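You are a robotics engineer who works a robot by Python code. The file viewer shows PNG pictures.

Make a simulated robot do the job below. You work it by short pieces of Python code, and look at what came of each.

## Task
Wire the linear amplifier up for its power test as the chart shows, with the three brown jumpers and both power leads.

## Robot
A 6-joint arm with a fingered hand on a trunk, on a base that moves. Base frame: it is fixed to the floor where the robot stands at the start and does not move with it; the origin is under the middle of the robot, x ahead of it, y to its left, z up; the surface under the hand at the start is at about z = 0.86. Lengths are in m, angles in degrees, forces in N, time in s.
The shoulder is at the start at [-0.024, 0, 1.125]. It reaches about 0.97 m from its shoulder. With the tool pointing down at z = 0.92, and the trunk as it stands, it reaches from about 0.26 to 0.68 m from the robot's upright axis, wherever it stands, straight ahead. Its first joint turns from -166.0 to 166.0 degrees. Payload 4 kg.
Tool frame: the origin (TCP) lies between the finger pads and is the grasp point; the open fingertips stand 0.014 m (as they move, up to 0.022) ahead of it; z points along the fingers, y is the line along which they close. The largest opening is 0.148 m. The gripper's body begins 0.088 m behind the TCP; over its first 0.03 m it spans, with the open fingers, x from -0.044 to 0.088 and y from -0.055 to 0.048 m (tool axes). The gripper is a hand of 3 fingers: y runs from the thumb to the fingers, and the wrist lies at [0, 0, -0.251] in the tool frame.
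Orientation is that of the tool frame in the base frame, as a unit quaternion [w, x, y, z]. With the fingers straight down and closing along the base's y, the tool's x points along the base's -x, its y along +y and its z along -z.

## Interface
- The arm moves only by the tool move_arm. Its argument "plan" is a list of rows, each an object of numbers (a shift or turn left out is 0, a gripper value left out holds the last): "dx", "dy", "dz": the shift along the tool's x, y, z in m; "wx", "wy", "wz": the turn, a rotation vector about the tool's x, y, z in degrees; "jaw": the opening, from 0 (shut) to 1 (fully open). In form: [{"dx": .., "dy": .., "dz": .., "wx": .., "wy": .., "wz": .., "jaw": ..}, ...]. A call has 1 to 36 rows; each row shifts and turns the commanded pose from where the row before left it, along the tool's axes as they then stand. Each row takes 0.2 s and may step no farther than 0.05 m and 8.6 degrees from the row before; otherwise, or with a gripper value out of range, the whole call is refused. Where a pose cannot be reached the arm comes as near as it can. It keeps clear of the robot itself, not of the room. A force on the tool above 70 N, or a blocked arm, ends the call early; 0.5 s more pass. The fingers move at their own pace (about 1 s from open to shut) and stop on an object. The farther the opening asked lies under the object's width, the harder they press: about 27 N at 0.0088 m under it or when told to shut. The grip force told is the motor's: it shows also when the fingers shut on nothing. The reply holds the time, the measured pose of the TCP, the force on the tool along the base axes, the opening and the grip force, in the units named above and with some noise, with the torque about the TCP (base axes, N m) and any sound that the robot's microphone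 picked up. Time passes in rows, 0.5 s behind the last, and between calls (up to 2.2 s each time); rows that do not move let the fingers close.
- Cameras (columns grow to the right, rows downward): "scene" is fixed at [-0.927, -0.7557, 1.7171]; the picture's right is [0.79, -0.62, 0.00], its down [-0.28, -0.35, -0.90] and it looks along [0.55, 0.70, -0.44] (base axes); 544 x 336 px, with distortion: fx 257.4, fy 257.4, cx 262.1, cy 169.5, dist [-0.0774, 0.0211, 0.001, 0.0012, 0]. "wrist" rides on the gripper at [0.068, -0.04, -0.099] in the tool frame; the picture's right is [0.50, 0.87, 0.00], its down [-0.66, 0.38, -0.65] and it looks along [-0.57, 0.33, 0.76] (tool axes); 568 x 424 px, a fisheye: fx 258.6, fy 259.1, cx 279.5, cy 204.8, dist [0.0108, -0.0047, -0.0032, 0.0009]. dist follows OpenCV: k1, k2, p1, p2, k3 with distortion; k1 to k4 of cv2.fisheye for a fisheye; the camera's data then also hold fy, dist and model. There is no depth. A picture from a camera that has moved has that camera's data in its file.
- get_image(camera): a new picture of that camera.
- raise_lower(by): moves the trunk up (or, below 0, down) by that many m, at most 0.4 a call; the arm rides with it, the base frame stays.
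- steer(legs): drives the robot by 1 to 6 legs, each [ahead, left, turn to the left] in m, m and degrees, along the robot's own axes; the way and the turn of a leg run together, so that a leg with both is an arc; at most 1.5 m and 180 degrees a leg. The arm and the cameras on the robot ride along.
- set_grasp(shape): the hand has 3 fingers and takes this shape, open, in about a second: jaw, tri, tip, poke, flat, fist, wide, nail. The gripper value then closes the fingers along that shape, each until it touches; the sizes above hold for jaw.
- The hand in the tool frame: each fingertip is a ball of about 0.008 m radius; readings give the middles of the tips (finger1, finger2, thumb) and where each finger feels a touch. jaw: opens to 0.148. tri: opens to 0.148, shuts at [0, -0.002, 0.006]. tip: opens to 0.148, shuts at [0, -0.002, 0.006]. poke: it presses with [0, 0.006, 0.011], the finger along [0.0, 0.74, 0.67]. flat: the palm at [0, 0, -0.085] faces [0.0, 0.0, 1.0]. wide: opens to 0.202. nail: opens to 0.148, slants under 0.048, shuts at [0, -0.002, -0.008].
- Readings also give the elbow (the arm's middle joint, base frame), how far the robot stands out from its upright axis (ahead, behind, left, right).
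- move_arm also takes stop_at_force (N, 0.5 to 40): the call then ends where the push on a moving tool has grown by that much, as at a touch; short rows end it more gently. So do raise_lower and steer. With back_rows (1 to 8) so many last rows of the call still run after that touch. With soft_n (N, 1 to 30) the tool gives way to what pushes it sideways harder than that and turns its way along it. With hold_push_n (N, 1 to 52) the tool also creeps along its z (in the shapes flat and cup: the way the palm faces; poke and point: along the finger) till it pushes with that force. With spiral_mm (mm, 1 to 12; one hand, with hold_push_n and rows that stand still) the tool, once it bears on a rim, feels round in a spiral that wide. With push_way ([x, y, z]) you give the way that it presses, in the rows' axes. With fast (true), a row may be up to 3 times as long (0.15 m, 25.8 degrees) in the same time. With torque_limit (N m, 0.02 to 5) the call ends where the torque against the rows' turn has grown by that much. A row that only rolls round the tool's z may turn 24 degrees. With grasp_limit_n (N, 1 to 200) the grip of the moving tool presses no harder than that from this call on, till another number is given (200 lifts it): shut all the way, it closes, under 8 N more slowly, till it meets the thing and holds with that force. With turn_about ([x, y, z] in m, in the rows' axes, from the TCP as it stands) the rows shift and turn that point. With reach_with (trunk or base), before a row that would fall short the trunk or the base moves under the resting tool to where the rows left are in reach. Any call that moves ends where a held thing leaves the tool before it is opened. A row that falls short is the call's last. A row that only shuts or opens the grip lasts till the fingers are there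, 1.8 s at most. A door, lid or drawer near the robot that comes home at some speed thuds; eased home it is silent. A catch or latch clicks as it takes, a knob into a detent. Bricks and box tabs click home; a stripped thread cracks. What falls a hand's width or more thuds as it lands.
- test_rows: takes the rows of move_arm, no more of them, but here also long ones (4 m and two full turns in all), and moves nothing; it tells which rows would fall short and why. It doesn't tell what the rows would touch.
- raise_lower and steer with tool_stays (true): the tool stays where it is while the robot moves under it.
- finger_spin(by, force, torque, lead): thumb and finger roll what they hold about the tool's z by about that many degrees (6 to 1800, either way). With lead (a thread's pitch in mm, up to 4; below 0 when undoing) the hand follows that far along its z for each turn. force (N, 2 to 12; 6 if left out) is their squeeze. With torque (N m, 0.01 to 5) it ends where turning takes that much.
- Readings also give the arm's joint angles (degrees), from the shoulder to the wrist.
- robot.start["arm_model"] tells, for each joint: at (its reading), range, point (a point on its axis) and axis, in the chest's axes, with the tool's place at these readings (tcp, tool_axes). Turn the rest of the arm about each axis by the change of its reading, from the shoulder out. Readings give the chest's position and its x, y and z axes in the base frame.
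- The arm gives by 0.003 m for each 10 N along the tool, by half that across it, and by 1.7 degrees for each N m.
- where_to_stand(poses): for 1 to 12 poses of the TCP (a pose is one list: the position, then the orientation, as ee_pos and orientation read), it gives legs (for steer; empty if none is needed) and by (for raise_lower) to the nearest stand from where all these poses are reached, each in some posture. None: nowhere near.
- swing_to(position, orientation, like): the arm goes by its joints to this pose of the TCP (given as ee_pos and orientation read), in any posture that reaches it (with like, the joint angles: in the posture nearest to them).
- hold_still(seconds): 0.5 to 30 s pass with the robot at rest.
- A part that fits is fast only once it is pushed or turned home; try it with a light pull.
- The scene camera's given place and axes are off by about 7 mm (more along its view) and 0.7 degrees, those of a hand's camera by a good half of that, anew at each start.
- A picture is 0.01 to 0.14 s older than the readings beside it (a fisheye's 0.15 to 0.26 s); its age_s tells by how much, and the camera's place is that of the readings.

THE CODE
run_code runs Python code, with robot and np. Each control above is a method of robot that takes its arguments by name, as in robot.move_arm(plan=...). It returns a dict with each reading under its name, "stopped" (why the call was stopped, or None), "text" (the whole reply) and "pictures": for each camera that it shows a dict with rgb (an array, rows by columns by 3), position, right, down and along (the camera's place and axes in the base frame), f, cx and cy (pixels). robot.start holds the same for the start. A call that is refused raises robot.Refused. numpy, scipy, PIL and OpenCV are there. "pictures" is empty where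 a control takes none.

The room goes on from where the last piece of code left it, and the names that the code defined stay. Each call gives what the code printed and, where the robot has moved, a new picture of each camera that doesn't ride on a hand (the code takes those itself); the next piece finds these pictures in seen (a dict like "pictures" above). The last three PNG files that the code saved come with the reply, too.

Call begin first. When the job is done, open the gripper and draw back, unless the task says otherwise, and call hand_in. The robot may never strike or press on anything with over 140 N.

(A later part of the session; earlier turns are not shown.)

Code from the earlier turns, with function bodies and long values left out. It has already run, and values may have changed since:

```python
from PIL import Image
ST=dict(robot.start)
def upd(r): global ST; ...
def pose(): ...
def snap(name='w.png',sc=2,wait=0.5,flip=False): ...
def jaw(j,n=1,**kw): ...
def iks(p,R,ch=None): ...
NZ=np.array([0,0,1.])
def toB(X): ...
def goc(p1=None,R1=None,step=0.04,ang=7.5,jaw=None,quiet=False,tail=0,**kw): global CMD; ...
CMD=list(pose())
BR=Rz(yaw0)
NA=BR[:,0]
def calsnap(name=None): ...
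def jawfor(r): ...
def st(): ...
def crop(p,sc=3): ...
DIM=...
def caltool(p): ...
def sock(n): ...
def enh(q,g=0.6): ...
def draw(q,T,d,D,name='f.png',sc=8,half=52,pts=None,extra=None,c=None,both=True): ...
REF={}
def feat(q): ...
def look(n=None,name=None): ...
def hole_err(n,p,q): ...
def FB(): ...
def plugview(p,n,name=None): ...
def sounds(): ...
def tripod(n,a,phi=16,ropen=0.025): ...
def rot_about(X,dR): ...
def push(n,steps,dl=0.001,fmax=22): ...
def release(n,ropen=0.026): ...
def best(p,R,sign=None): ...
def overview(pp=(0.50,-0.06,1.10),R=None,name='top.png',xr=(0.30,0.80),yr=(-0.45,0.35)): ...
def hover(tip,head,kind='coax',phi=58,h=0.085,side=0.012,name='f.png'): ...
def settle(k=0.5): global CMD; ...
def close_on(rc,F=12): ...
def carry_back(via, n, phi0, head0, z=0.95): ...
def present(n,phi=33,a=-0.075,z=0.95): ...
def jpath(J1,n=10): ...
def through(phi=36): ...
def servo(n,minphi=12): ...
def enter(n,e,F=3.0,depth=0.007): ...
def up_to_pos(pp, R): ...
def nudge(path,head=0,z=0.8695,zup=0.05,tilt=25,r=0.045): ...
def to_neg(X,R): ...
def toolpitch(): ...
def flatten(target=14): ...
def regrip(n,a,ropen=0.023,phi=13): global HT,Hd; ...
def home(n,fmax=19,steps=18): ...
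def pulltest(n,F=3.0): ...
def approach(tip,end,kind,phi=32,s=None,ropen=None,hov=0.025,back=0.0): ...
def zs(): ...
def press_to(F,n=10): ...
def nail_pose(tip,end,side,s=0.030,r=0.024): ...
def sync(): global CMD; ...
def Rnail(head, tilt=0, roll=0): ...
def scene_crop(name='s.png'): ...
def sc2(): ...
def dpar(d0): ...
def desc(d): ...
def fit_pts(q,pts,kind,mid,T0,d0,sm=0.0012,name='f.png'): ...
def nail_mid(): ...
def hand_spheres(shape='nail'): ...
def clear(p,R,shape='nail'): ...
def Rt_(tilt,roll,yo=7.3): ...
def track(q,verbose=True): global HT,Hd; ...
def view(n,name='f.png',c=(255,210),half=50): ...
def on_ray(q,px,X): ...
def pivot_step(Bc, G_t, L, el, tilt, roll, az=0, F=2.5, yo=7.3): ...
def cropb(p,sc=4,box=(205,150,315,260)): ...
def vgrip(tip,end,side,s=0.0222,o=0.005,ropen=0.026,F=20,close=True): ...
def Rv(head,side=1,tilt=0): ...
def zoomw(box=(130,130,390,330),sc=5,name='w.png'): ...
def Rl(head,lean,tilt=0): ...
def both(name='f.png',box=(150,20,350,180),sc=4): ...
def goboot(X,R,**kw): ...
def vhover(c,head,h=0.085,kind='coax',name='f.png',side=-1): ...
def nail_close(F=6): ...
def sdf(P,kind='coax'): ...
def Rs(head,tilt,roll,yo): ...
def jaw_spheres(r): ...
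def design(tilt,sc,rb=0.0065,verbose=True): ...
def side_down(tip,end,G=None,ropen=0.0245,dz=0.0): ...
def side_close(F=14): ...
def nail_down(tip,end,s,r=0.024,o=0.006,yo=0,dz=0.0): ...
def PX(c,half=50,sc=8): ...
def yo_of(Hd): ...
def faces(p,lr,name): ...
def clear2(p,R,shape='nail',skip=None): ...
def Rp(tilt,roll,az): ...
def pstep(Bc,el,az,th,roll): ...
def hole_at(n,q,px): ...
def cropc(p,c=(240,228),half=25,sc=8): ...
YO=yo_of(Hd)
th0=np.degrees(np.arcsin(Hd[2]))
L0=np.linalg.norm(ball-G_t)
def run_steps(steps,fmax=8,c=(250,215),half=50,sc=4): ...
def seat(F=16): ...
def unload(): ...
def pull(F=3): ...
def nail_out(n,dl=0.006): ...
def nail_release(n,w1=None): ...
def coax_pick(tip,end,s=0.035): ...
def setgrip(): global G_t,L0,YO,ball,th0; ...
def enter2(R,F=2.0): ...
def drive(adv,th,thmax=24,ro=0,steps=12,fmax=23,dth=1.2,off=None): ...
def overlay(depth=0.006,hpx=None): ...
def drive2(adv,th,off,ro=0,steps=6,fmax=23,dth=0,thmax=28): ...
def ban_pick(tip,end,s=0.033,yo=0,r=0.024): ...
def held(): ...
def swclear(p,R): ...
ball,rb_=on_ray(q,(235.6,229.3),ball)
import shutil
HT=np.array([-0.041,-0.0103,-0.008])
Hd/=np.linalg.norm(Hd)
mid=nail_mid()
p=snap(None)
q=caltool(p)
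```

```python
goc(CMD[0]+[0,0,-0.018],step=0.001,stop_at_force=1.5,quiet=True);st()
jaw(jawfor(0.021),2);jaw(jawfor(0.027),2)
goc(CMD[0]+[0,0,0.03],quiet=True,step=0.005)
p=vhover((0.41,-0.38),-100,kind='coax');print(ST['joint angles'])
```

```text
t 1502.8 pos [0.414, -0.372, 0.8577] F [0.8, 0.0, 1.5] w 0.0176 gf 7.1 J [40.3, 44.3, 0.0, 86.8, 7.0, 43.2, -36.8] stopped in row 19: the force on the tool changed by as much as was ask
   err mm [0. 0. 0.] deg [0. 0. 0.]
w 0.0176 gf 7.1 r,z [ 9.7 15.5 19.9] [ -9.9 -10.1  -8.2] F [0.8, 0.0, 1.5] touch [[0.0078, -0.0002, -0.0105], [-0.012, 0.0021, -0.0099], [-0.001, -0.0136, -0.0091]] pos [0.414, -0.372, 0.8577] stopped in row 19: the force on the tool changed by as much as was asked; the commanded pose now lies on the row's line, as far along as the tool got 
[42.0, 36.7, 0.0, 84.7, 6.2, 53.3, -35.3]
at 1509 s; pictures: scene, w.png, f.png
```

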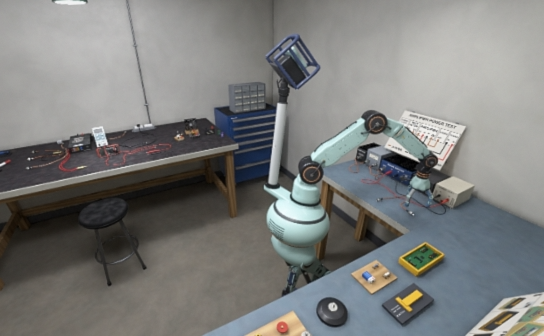

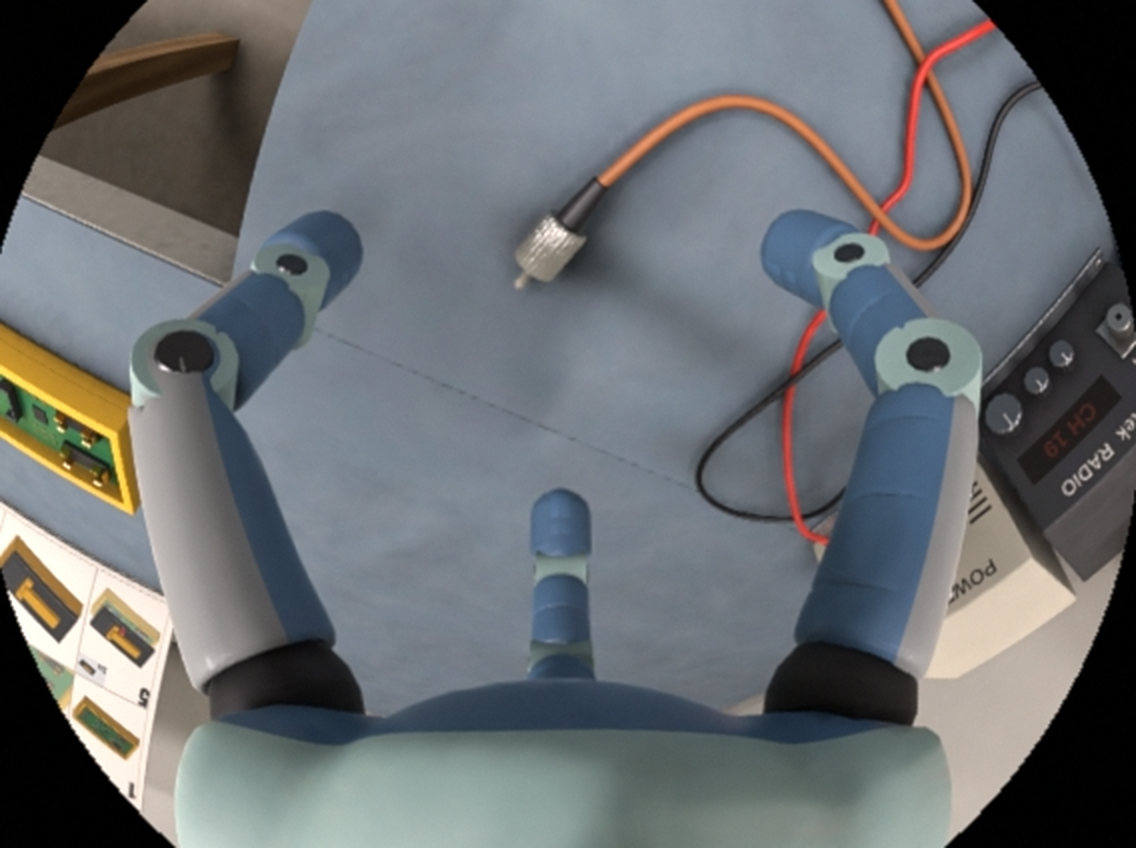

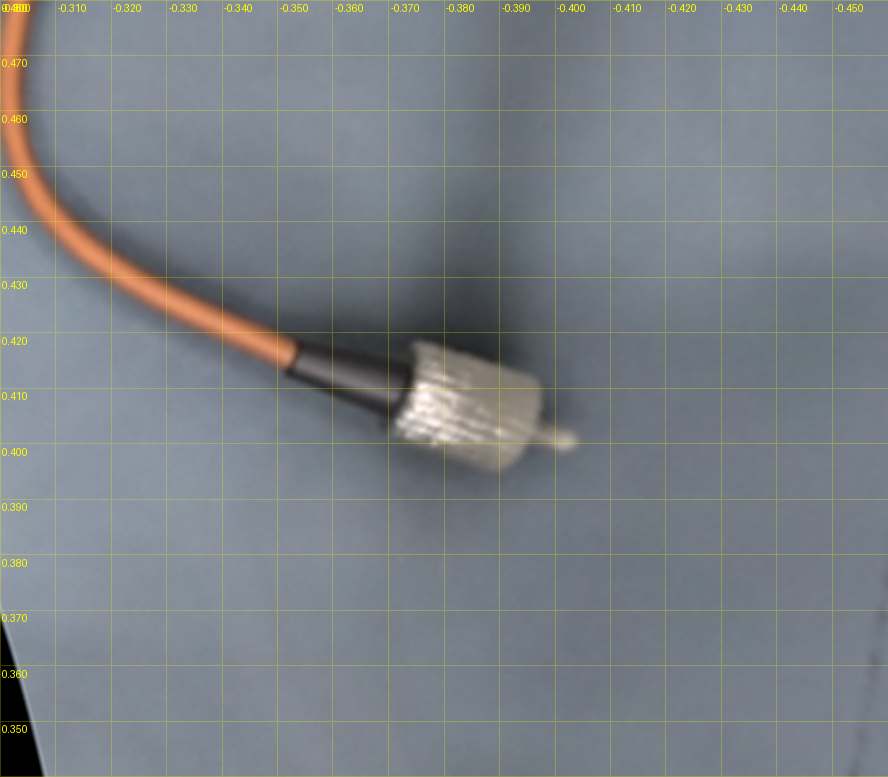

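```python
head=coax_pick((0.400,-0.4040),(0.4155,-0.3525),s=0.0395)
```

```text
t 1517.4 pos [0.4179, -0.3688, 0.8601] F [-1.0, 0.2, 0.8] w 0.0353 gf 0.1 J [40.1, 44.3, 0.0, 86.6, 7.6, 43.4, -38.8] stopped in row 24: the force on the tool changed by as much as was ask
   err mm [0. 0. 0.] deg [0. 0. 0.]
head -106.8 off mm [ 1.7 -1.2  0.6] tips z [0.8675 0.868  0.8681]
w 0.0353 gf 0.1 r,z [25.4 25.3 26. ] [-7.3 -7.9 -8.1] F [-1.0, 0.2, 0.8] touch None pos [0.4179, -0.3688, 0.8601] stopped in row 24: the force on the tool changed by as much as was asked; the commanded pose now lies on the row's line, as far along as the tool got 
w 0.0152 gf 3.6 r,z [ 6.2 15.7 18.8] [-9.4 -9.2 -8.3] F [0.12, 0.06, 0.08] touch [[0.0054, -0.0035, -0.0078], [-0.0133, 0.0011, -0.0089], [-0.0012, -0.0118, -0.0088]] pos [0.4185, -0.3692, 0.861]  
w 0.0107 gf 6.6 r,z [ 4.7 12.9 16.5] [ -8.4 -10.4  -7.3] F [-0.2, -0.3, -0.6] touch [[0.0026, -0.0021, -0.0094], [-0.0083, 0.0014, -0.0091], [-0.0011, -0.0115, -0.0087]] pos [0.4181, -0.3714, 0.8744]
at 1522 s; pictures: scene, f.png
```

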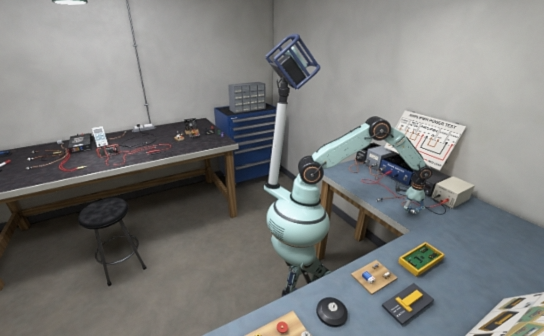

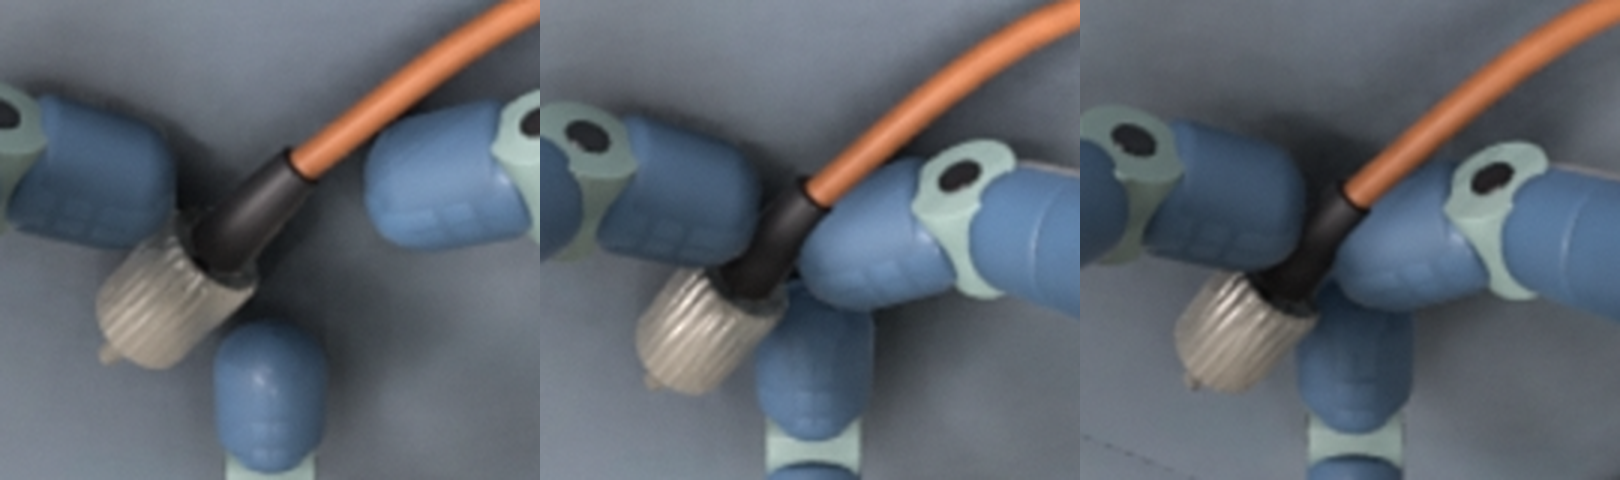

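```python
goc(CMD[0]+[0,0,0.02],quiet=True,step=0.004,tail=2);st()
a=crop(snap(None))
goc(np.array([0.47,-0.36,0.90]),Rnail(-60),quiet=True,step=0.008,ang=4,tail=1);st()
b=crop(snap(None))
goc(np.array([0.54,-0.29,0.903]),Rnail(-10),quiet=True,step=0.008,ang=4,tail=1);st()
c=crop(snap(None));Image.fromarray(np.hstack([a,b,c])).save('g.png')
p=calsnap('w.png');q=caltool(p)
mid=nail_mid();print(mid)
draw(enh(q),HT,Hd,DIM['coax'],'f.png',half=50,sc=8,c=(255,208))
```

```text
w 0.0108 gf 7.5 r,z [ 4.7 12.9 16.5] [ -8.4 -10.4  -7.3] F [0.05, -0.39, -0.34] touch [[0.0023, -0.0015, -0.0087], [-0.0107, 0.0005, -0.0088], [-0.0012, -0.0115, -0.0091]] pos [0.4185, -0.3694, 0.8944]  
w 0.0108 gf 6.9 r,z [ 4.1 12.9 16.5] [-9.2 -9.  -7.3] F [-0.3, 0.3, -1.0] touch [[0.0022, -0.0017, -0.0089], [-0.0105, 0.0009, -0.0092], [-0.0018, -0.0115, -0.0086]] pos [0.4702, -0.3598, 0.899]  
w 0.0108 gf 7.0 r,z [ 4.1 13.3 16.5] [-9.2 -8.4 -7.3] F [-0.1, -0.7, -0.4] touch [[0.0033, -0.0019, -0.0082], [-0.0099, 0.0009, -0.0086], [-0.0012, -0.0118, -0.0089]] pos [0.5414, -0.2907, 0.9003]  
[-0.0028 -0.006  -0.009 ]
at 1532 s; pictures: scene, g.png, w.png, f.png
```

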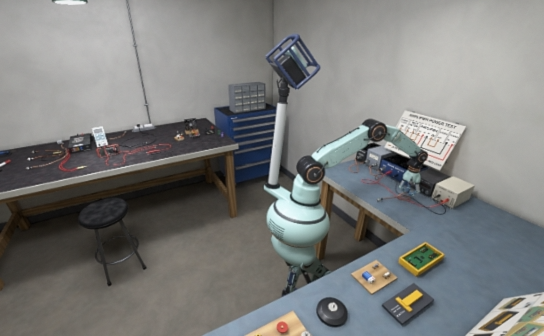

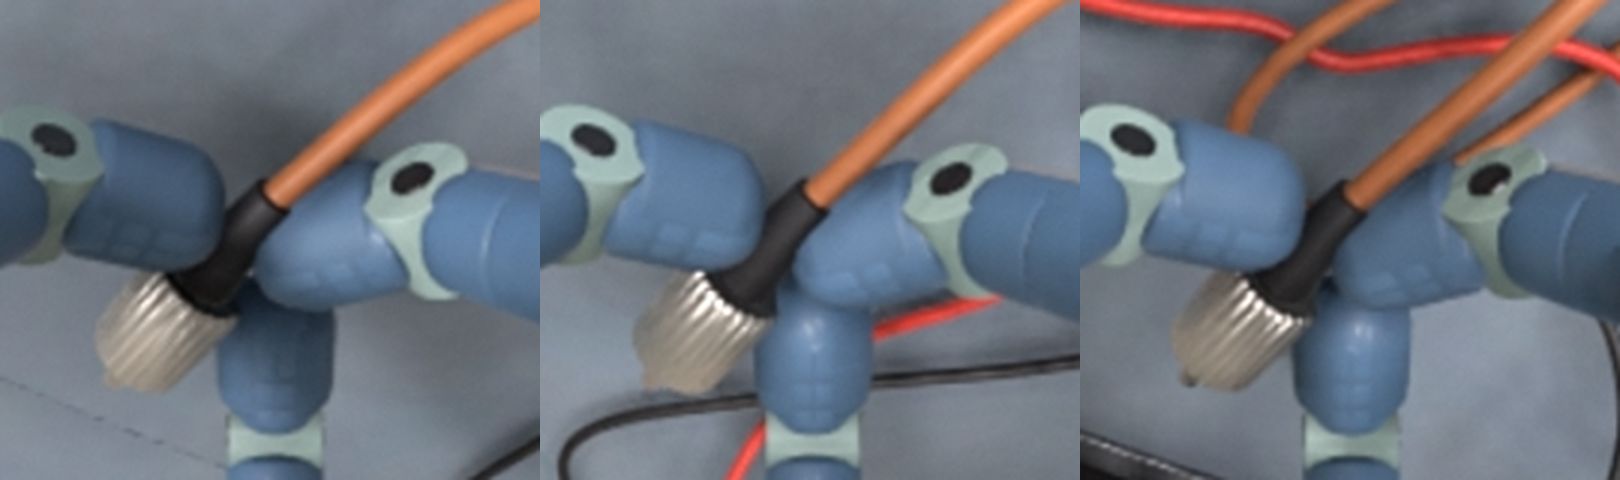

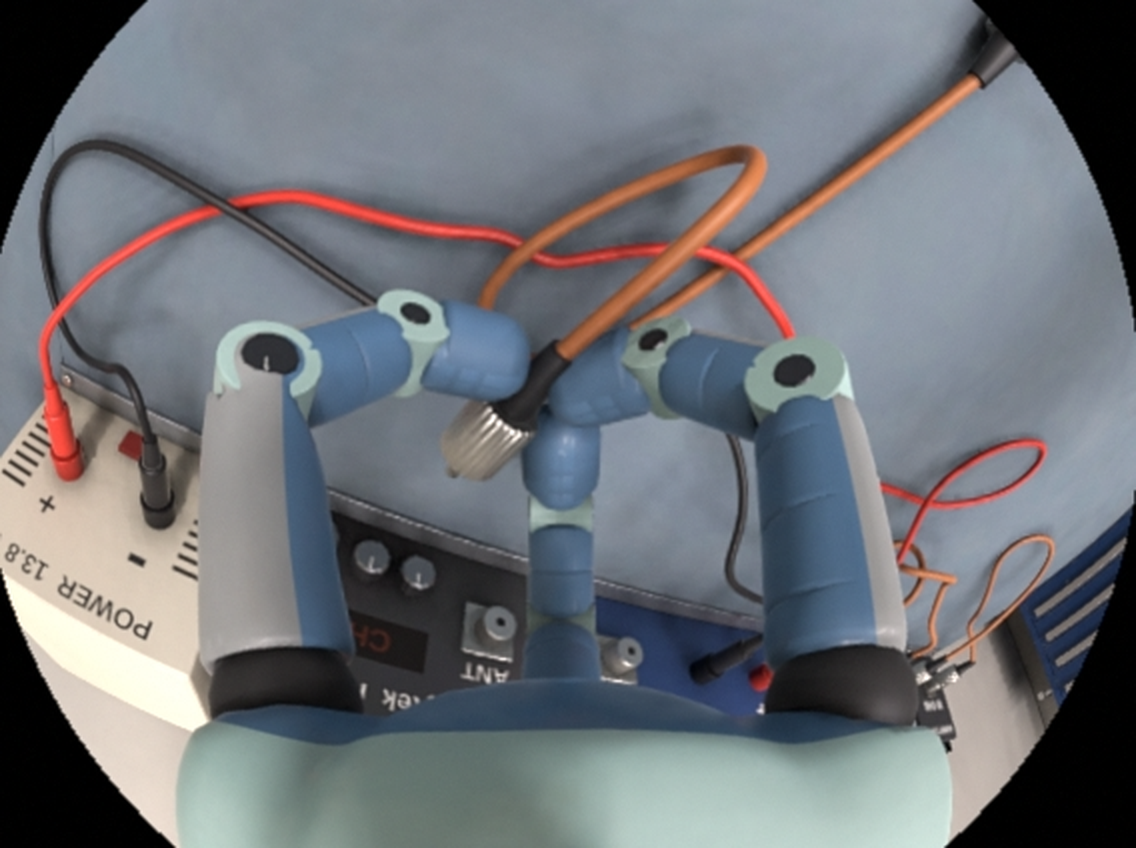

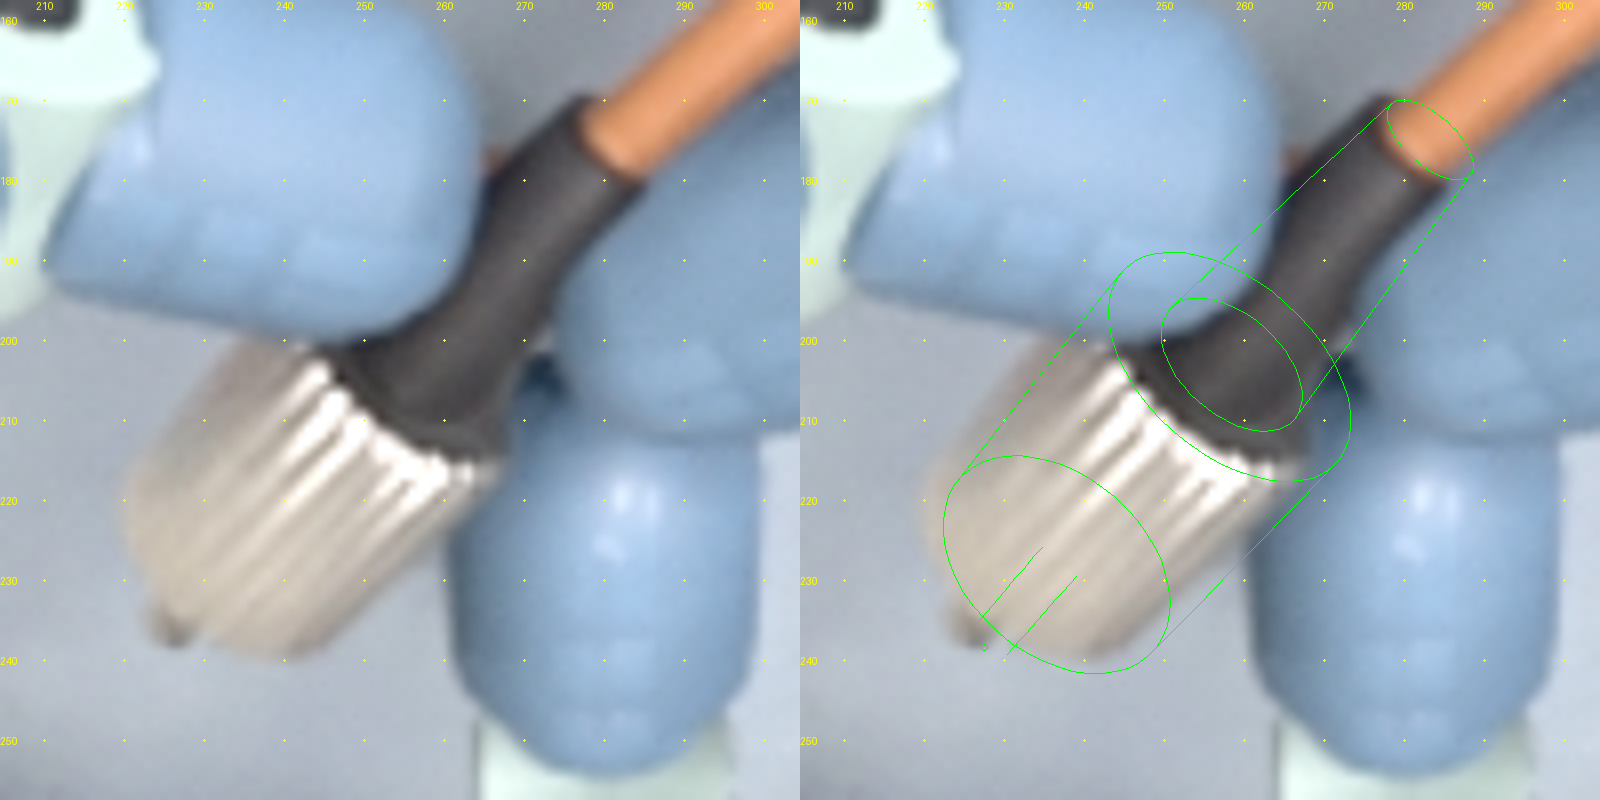

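```python
f_=PX((255,208),50,8)
pts={'tip':f_([(168,635)]),'bar':f_([(215,360),(160,430),(370,610),(440,540)]),'front':f_([(122,510),(135,570),(230,650),(285,660),(320,650)]),'rear':f_([(335,380),(385,430),(450,462)]),'endc':f_([(612,137)]),'boot':f_([(510,158),(555,115)])}
mid=np.array([-0.002,-0.006,-0.0086])
HT,Hd=fit_pts(q,pts,'coax',mid,HT,Hd,sm=0.0006,name='g.png');setgrip();print(YO,th0,L0)
n='RANT';H=sock(n);print(H)
def boxclear(p,R,lo,hi):
    S=hand_spheres('nail');S2=list(S)
    for k in range(3):
        a,b,c=S[5*k][0],S[5*k+1][0],S[5*k+2][0];d=S[5*k+3][0]
        S2+=[((a+b)/2,0.0085),(0.75*b+0.25*c,0.009),(0.25*b+0.75*c,0.0095),(0.7*c+0.3*d,0.0105)]
    W=np.array([p+R@c for c,r in S2]);rr=np.array([r for c,r in S2]);Wb=toB(W)
    return round(1000*np.min(np.linalg.norm(np.maximum(0,np.maximum(np.array(lo)-Wb,Wb-np.array(hi))),axis=1)-rr),1)
KN=([-0.016,-0.29,0.865],[0,-0.208,0.89])
for ro in (0,-8):
    for (el,az,th,adv) in [(10,4,th0,-0.014),(10,4,th0,0),(4,1,8,0.0048),(0,0,18,0.0075),(0,0,24,0.014)]:
        P,R=pstep(H+adv*NA,el,az,th,ro);c=[k for k in iks(P,R) if k[0][5]>0];print(ro,el,round(th),clear2(P,R,skip=n),boxclear(P,R,*KN),c[:1])
```

```text
tip [-41.  -12.   -7.8] d [-0.993 -0.117  0.005] theta(from tip plane) 0.3 azim -173.3 pinch s=39.5 off [-0.2  1.4 -0.5] res [-0.6 -0.3 -1.5 -1.3  0.8  0.9 -0.4 -0.7  0.3  0.3  0.2  1.1  0.9  0.6  1.8 -2.   0.2 -0.1 -0.3  2.3 -0.9]
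6.729947701710895 0.3124147877696187 0.037952401988514316
[ 0.6785 -0.2706  0.9018]
0 10 0 {'panel': 21.6, 'table': 22.5} 36.6 [(array([  23.,   53.,    0.,   61.,    8.,   49., -118.]), 54.0)]
0 10 0 {'panel': 7.6, 'table': 22.5} 22.8 [(array([  23.,   55.,    0.,   56.,    7.,   52., -117.]), 54.0)]
0 4 8 {'panel': 2.2, 'table': 25.7} 21.4 [(array([  22.,   55.,    0.,   57.,    7.,   50., -113.]), 55.0)]
0 0 18 {'panel': 2.9, 'table': 25.7} 20.6 [(array([  23.,   51.,    0.,   66.,   10.,   39., -115.]), 57.0)]
0 0 24 {'panel': 0.8, 'table': 23.1} 15.1 [(array([  23.,   49.,    0.,   71.,   16.,   30., -121.]), 51.0)]
-8 10 0 {'panel': 20.8, 'table': 20.0} 38.2 [(array([  20.,   52.,    0.,   64.,   -4.,   45., -107.]), 62.0)]
-8 10 0 {'panel': 6.8, 'table': 20.0} 24.6 [(array([  20.,   54.,    0.,   59.,   -4.,   48., -107.]), 57.0)]
-8 4 8 {'panel': 1.9, 'table': 23.1} 23.3 [(array([  19.,   53.,    0.,   60.,   -4.,   46., -104.]), 58.0)]
-8 0 18 {'panel': 2.9, 'table': 23.2} 22.8 [(array([  20.,   50.,    0.,   68.,   -4.,   36., -104.]), 66.0)]
-8 0 24 {'panel': 0.8, 'table': 20.6} 17.7 [(array([  20.,   48.,    0.,   73.,   -2.,   26., -106.]), 66.0)]
at 1532 s; pictures: g.png
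```

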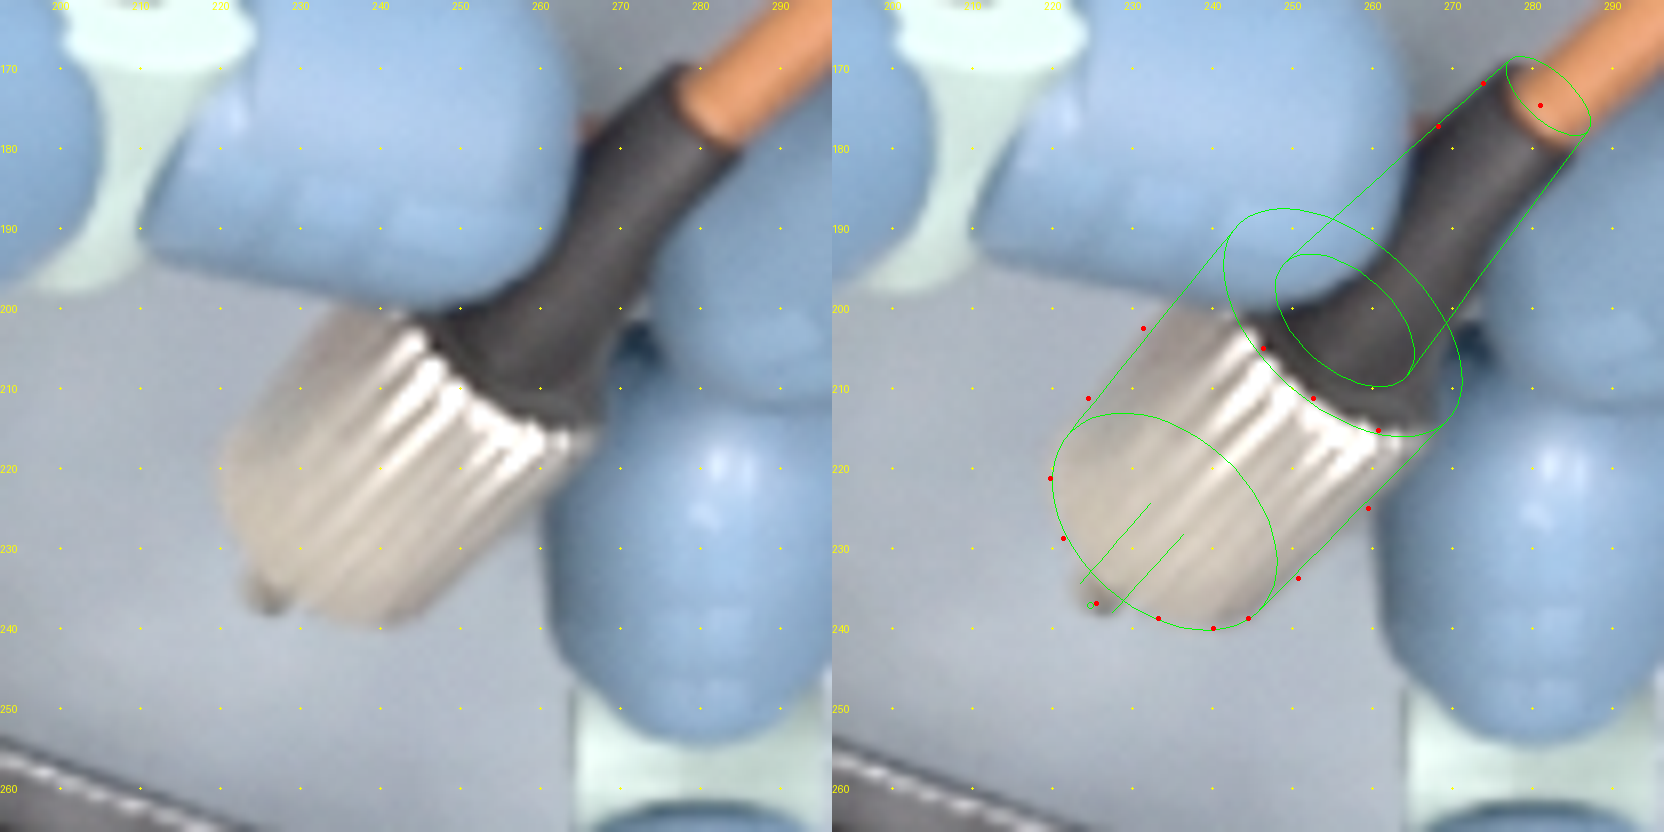

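```python
ro=0
P,R=pstep(H-0.014*NA-0.002*NZ,12,4,th0,ro)
goc(P-0.03*NA+[0,0,0.006],R,quiet=True,step=0.008,ang=3,tail=1);st()
goc(P,R,quiet=True,step=0.004,tail=1,stop_at_force=3);settle(0.5);st();print(clear2(*pose(),skip=n),ST['joint angles'])
p=snap(None);q=caltool(p);pp,R_=CMD
draw(enh(q),HT,Hd,DIM['coax'],'f.png',half=50,sc=8,c=(248,216),extra=[R_.T@(sock(n)-pp)])
```

```text
w 0.0109 gf 7.4 r,z [ 4.1 13.6 16.5] [-9.2 -8.6 -7.3] F [0.2, 0.4, 0.2] touch [[0.0031, -0.0021, -0.0087], [-0.0098, 0.0015, -0.008], [-0.0013, -0.012, -0.0094]] pos [0.6002, -0.2507, 0.8881]  
w 0.0109 gf 6.5 r,z [ 4.1 13.6 16.5] [-9.2 -8.6 -7.3] F [-0.05, 0.03, -0.15] touch [[0.0028, -0.0022, -0.0095], [-0.01, 0.0005, -0.0093], [-0.0009, -0.012, -0.0082]] pos [0.6267, -0.2592, 0.8821]  
{'panel': 23.2, 'table': 16.8} [23.1, 52.0, 0.0, 64.5, 9.0, 44.8, -118.6]
at 1537 s; pictures: scene, f.png
```

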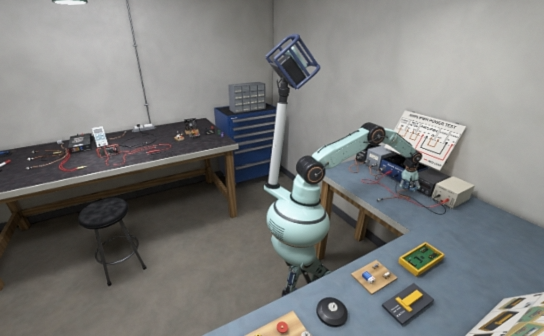

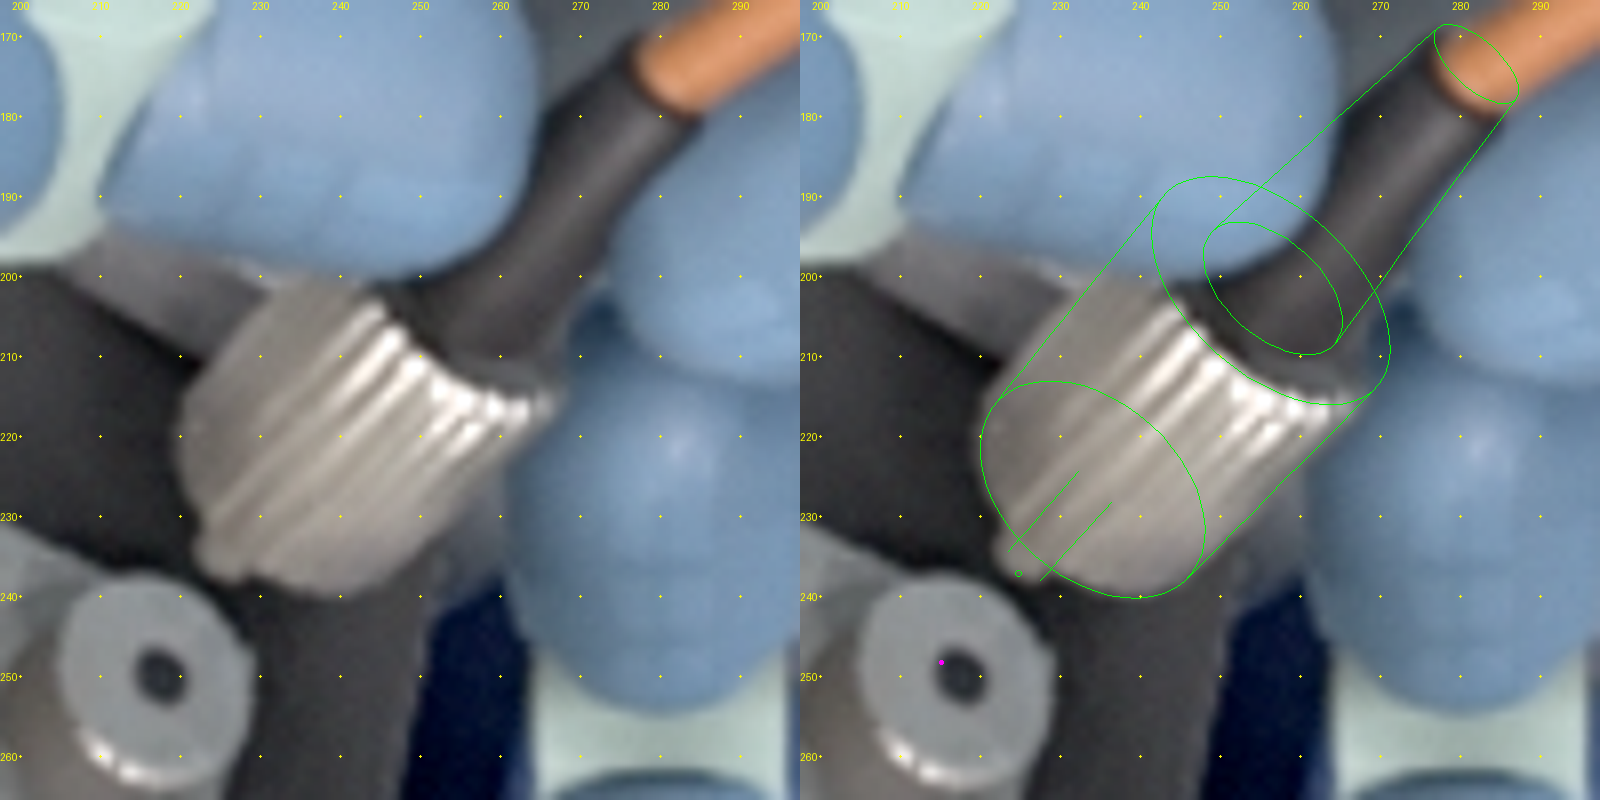

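```python
f_=PX((248,216),50,8)
H=hole_at(n,q,f_([(161,677)])[0]);print((H-sock(n))@BR*1000)
ball,rb_=on_ray(q,f_([(222,555)])[0],ball);print(ball,f_([(222,555)]))
goc(H-0.007*(R@rb_)-R@ball,R,quiet=True,step=0.002,ang=1,tail=1,stop_at_force=2);settle(0.0);st()
p=snap(None);q=caltool(p);pp,R_=CMD
draw(enh(q),HT,Hd,DIM['coax'],'f.png',half=20,sc=18,c=(226,234),extra=[R_.T@(H-pp)])
```

```text
[0.     1.7982 0.3931]
[-0.0394 -0.0124 -0.0076] [(225.25, 234.875)]
w 0.0109 gf 6.9 r,z [ 4.1 13.6 16.5] [-9.2 -8.6 -7.3] F [0.04, -0.21, -0.51] touch [[0.003, -0.0022, -0.009], [-0.0097, 0.001, -0.0091], [-0.0009, -0.0121, -0.0083]] pos [0.6368, -0.2581, 0.8892]
at 1540 s; pictures: scene, f.png
```

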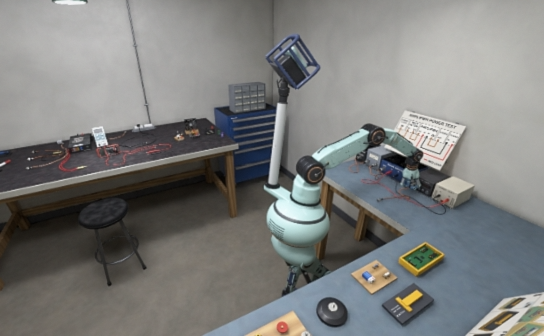

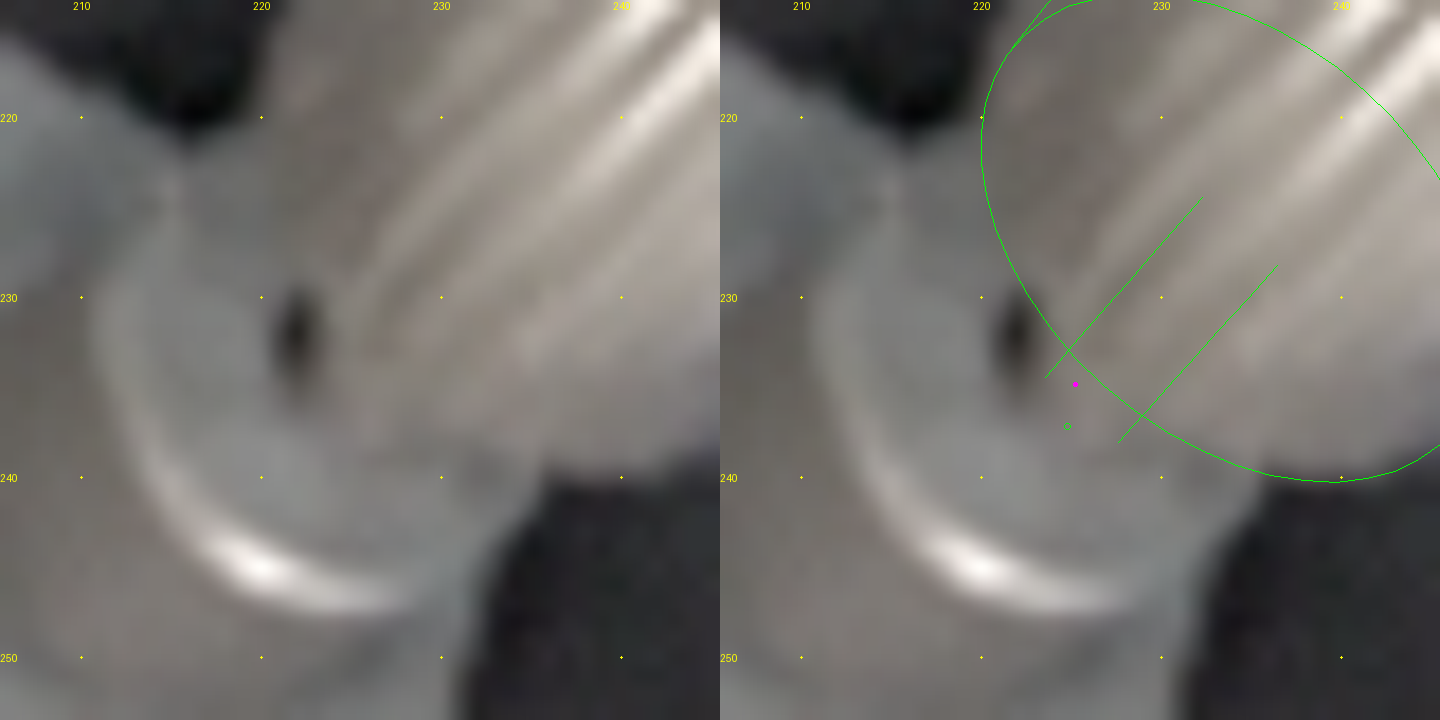

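```python
H0=H.copy();H=hole_at(n,q,(224.0,233.3));print((H-H0)@BR*1000)
ball,rb_=on_ray(q,(225.5,235.0),ball)
enter2(R)
p=snap(None);q=caltool(p);pp,R_=CMD
draw(enh(q),HT,Hd,DIM['coax'],'g.png',half=20,sc=18,c=(226,234),extra=[R_.T@(H-pp)])
```

```text
[-0.     -1.027  -0.5528]
t 1542.7 pos [0.6411, -0.2576, 0.8854] F [-2.2, -0.1, -0.2] w 0.0108 gf 6.8 J [22.6, 54.2, 0.0, 59.2, 8.5, 48.3, -117.4] stopped in row 7: the force on the tool changed by as much as was aske
   err mm [0. 0. 0.] deg [0. 0. 0.]
[-0.7 -0.5 -0.4] [-0.6444  0.4768 -0.2157]
w 0.0108 gf 6.4 r,z [ 4.1 13.6 17. ] [-9.2 -8.6 -8.6] F [-0.73, -0.37, -0.45] touch [[0.0032, -0.0021, -0.0083], [-0.0094, 0.0013, -0.0098], [-0.0009, -0.0121, -0.0096]] pos [0.6411, -0.2576, 0.8854]  
{'panel': 8.8, 'table': 20.4} [22.6, 54.2, 0.0, 59.1, 8.5, 48.3, -117.4]
at 1544 s; pictures: scene, f.png, g.png
```

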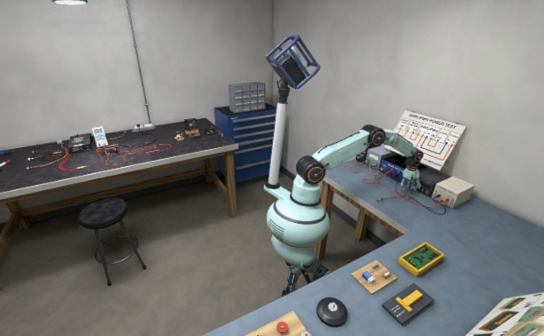

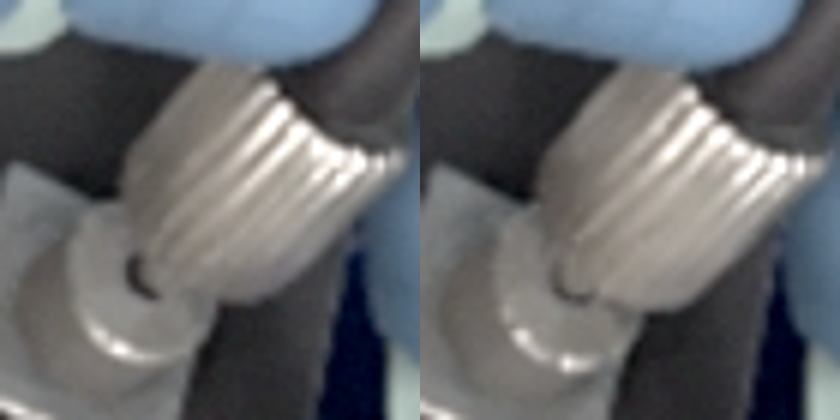

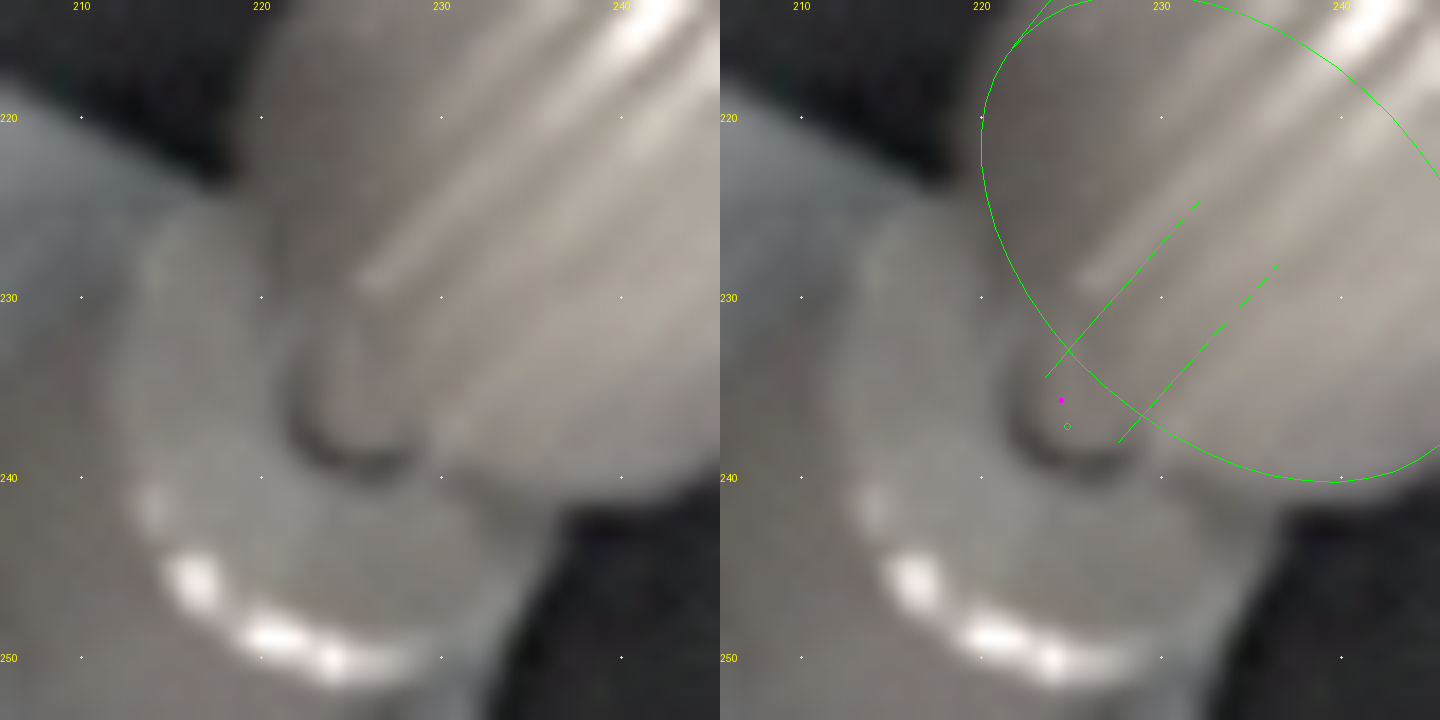

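```python
H=hole_at(n,q,(224.9,236.0))
run_steps([(11,3.6,1,ro,.0006),(9.5,3.3,2,ro,.0016),(8,3,3,ro,.0026),(6,2,5,ro,.0036)],c=(242,222),half=40,sc=5,fmax=6);st()
```

```text
(11, 3.6, 1, 0.0006) [-2.8  0.2 -0.2] gf 7.1 w 0.0108 [] {'panel': 7.9, 'table': 20.9}
(9.5, 3.3, 2, 0.0016) [-3.2 -0.2 -1. ] gf 6.8 w 0.0108 [] {'panel': 6.5, 'table': 22.1}
(8, 3, 3, 0.0026) [-4.7 -0.1 -1. ] gf 7.1 w 0.0108 [] {'panel': 5.1, 'table': 23.4}
(6, 2, 5, 0.0036) [-4.6 -0.6 -0.9] gf 7.0 w 0.0108 [] {'panel': 3.5, 'table': 24.7}
w 0.0108 gf 7.0 r,z [ 4.1 13.3 17. ] [-9.2 -9.1 -8.6] F [-4.62, 0.18, -0.93] touch [[0.0036, -0.0024, -0.0092], [-0.0095, 0.0012, -0.0088], [-0.0003, -0.0125, -0.0087]] pos [0.6426, -0.2585, 0.8889]
at 1549 s; pictures: scene, f.png
```

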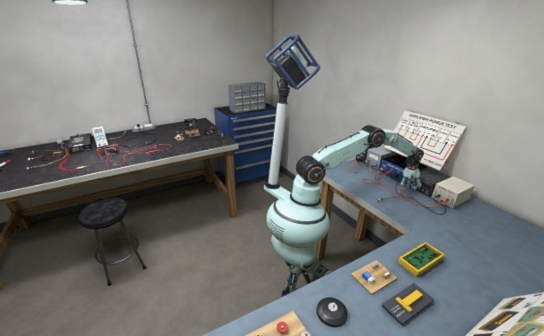

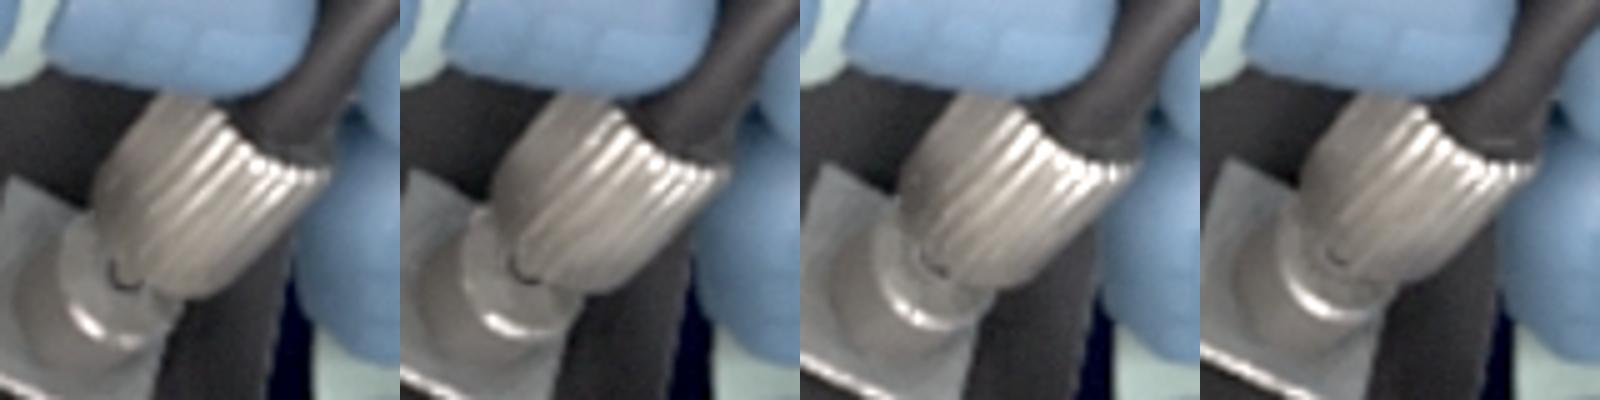

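```python
run_steps([(4,1,8,ro,.0045),(2,.5,11.5,ro,.0053),(0,0,15,ro,.0062),(0,0,18,ro,.007)],c=(246,218),half=40,sc=5,fmax=9);shutil.copy('f.png','g.png')
q=overlay(0.005)
```

```text
(4, 1, 8, 0.0045) [-6.  -0.  -1.2] gf 6.6 w 0.0108 [] {'panel': 2.7, 'table': 25.5}
(2, 0.5, 12, 0.0053) [-6.4 -0.5 -0.8] gf 7.3 w 0.0108 [] {'panel': 2.6, 'table': 26.2}
(0, 0, 15, 0.0062) [-7.3 -0.8 -0.9] gf 6.8 w 0.0109 [] {'panel': 2.3, 'table': 26.9}
(0, 0, 18, 0.007) [-8.1 -0.9 -2. ] gf 6.9 w 0.0109 [] {'panel': 3.6, 'table': 25.5}
w 0.0109 gf 6.8 r,z [ 4.1 13.3 17. ] [-9.2 -9.1 -8.6] F [-8.08, 0.35, -1.8] touch [[0.0029, -0.0021, -0.0087], [-0.0092, 0.0011, -0.0058], [-0.0016, -0.0132, -0.0058]] pos [0.6475, -0.2583, 0.8927]
at 1555 s; pictures: scene, g.png, f.png
```

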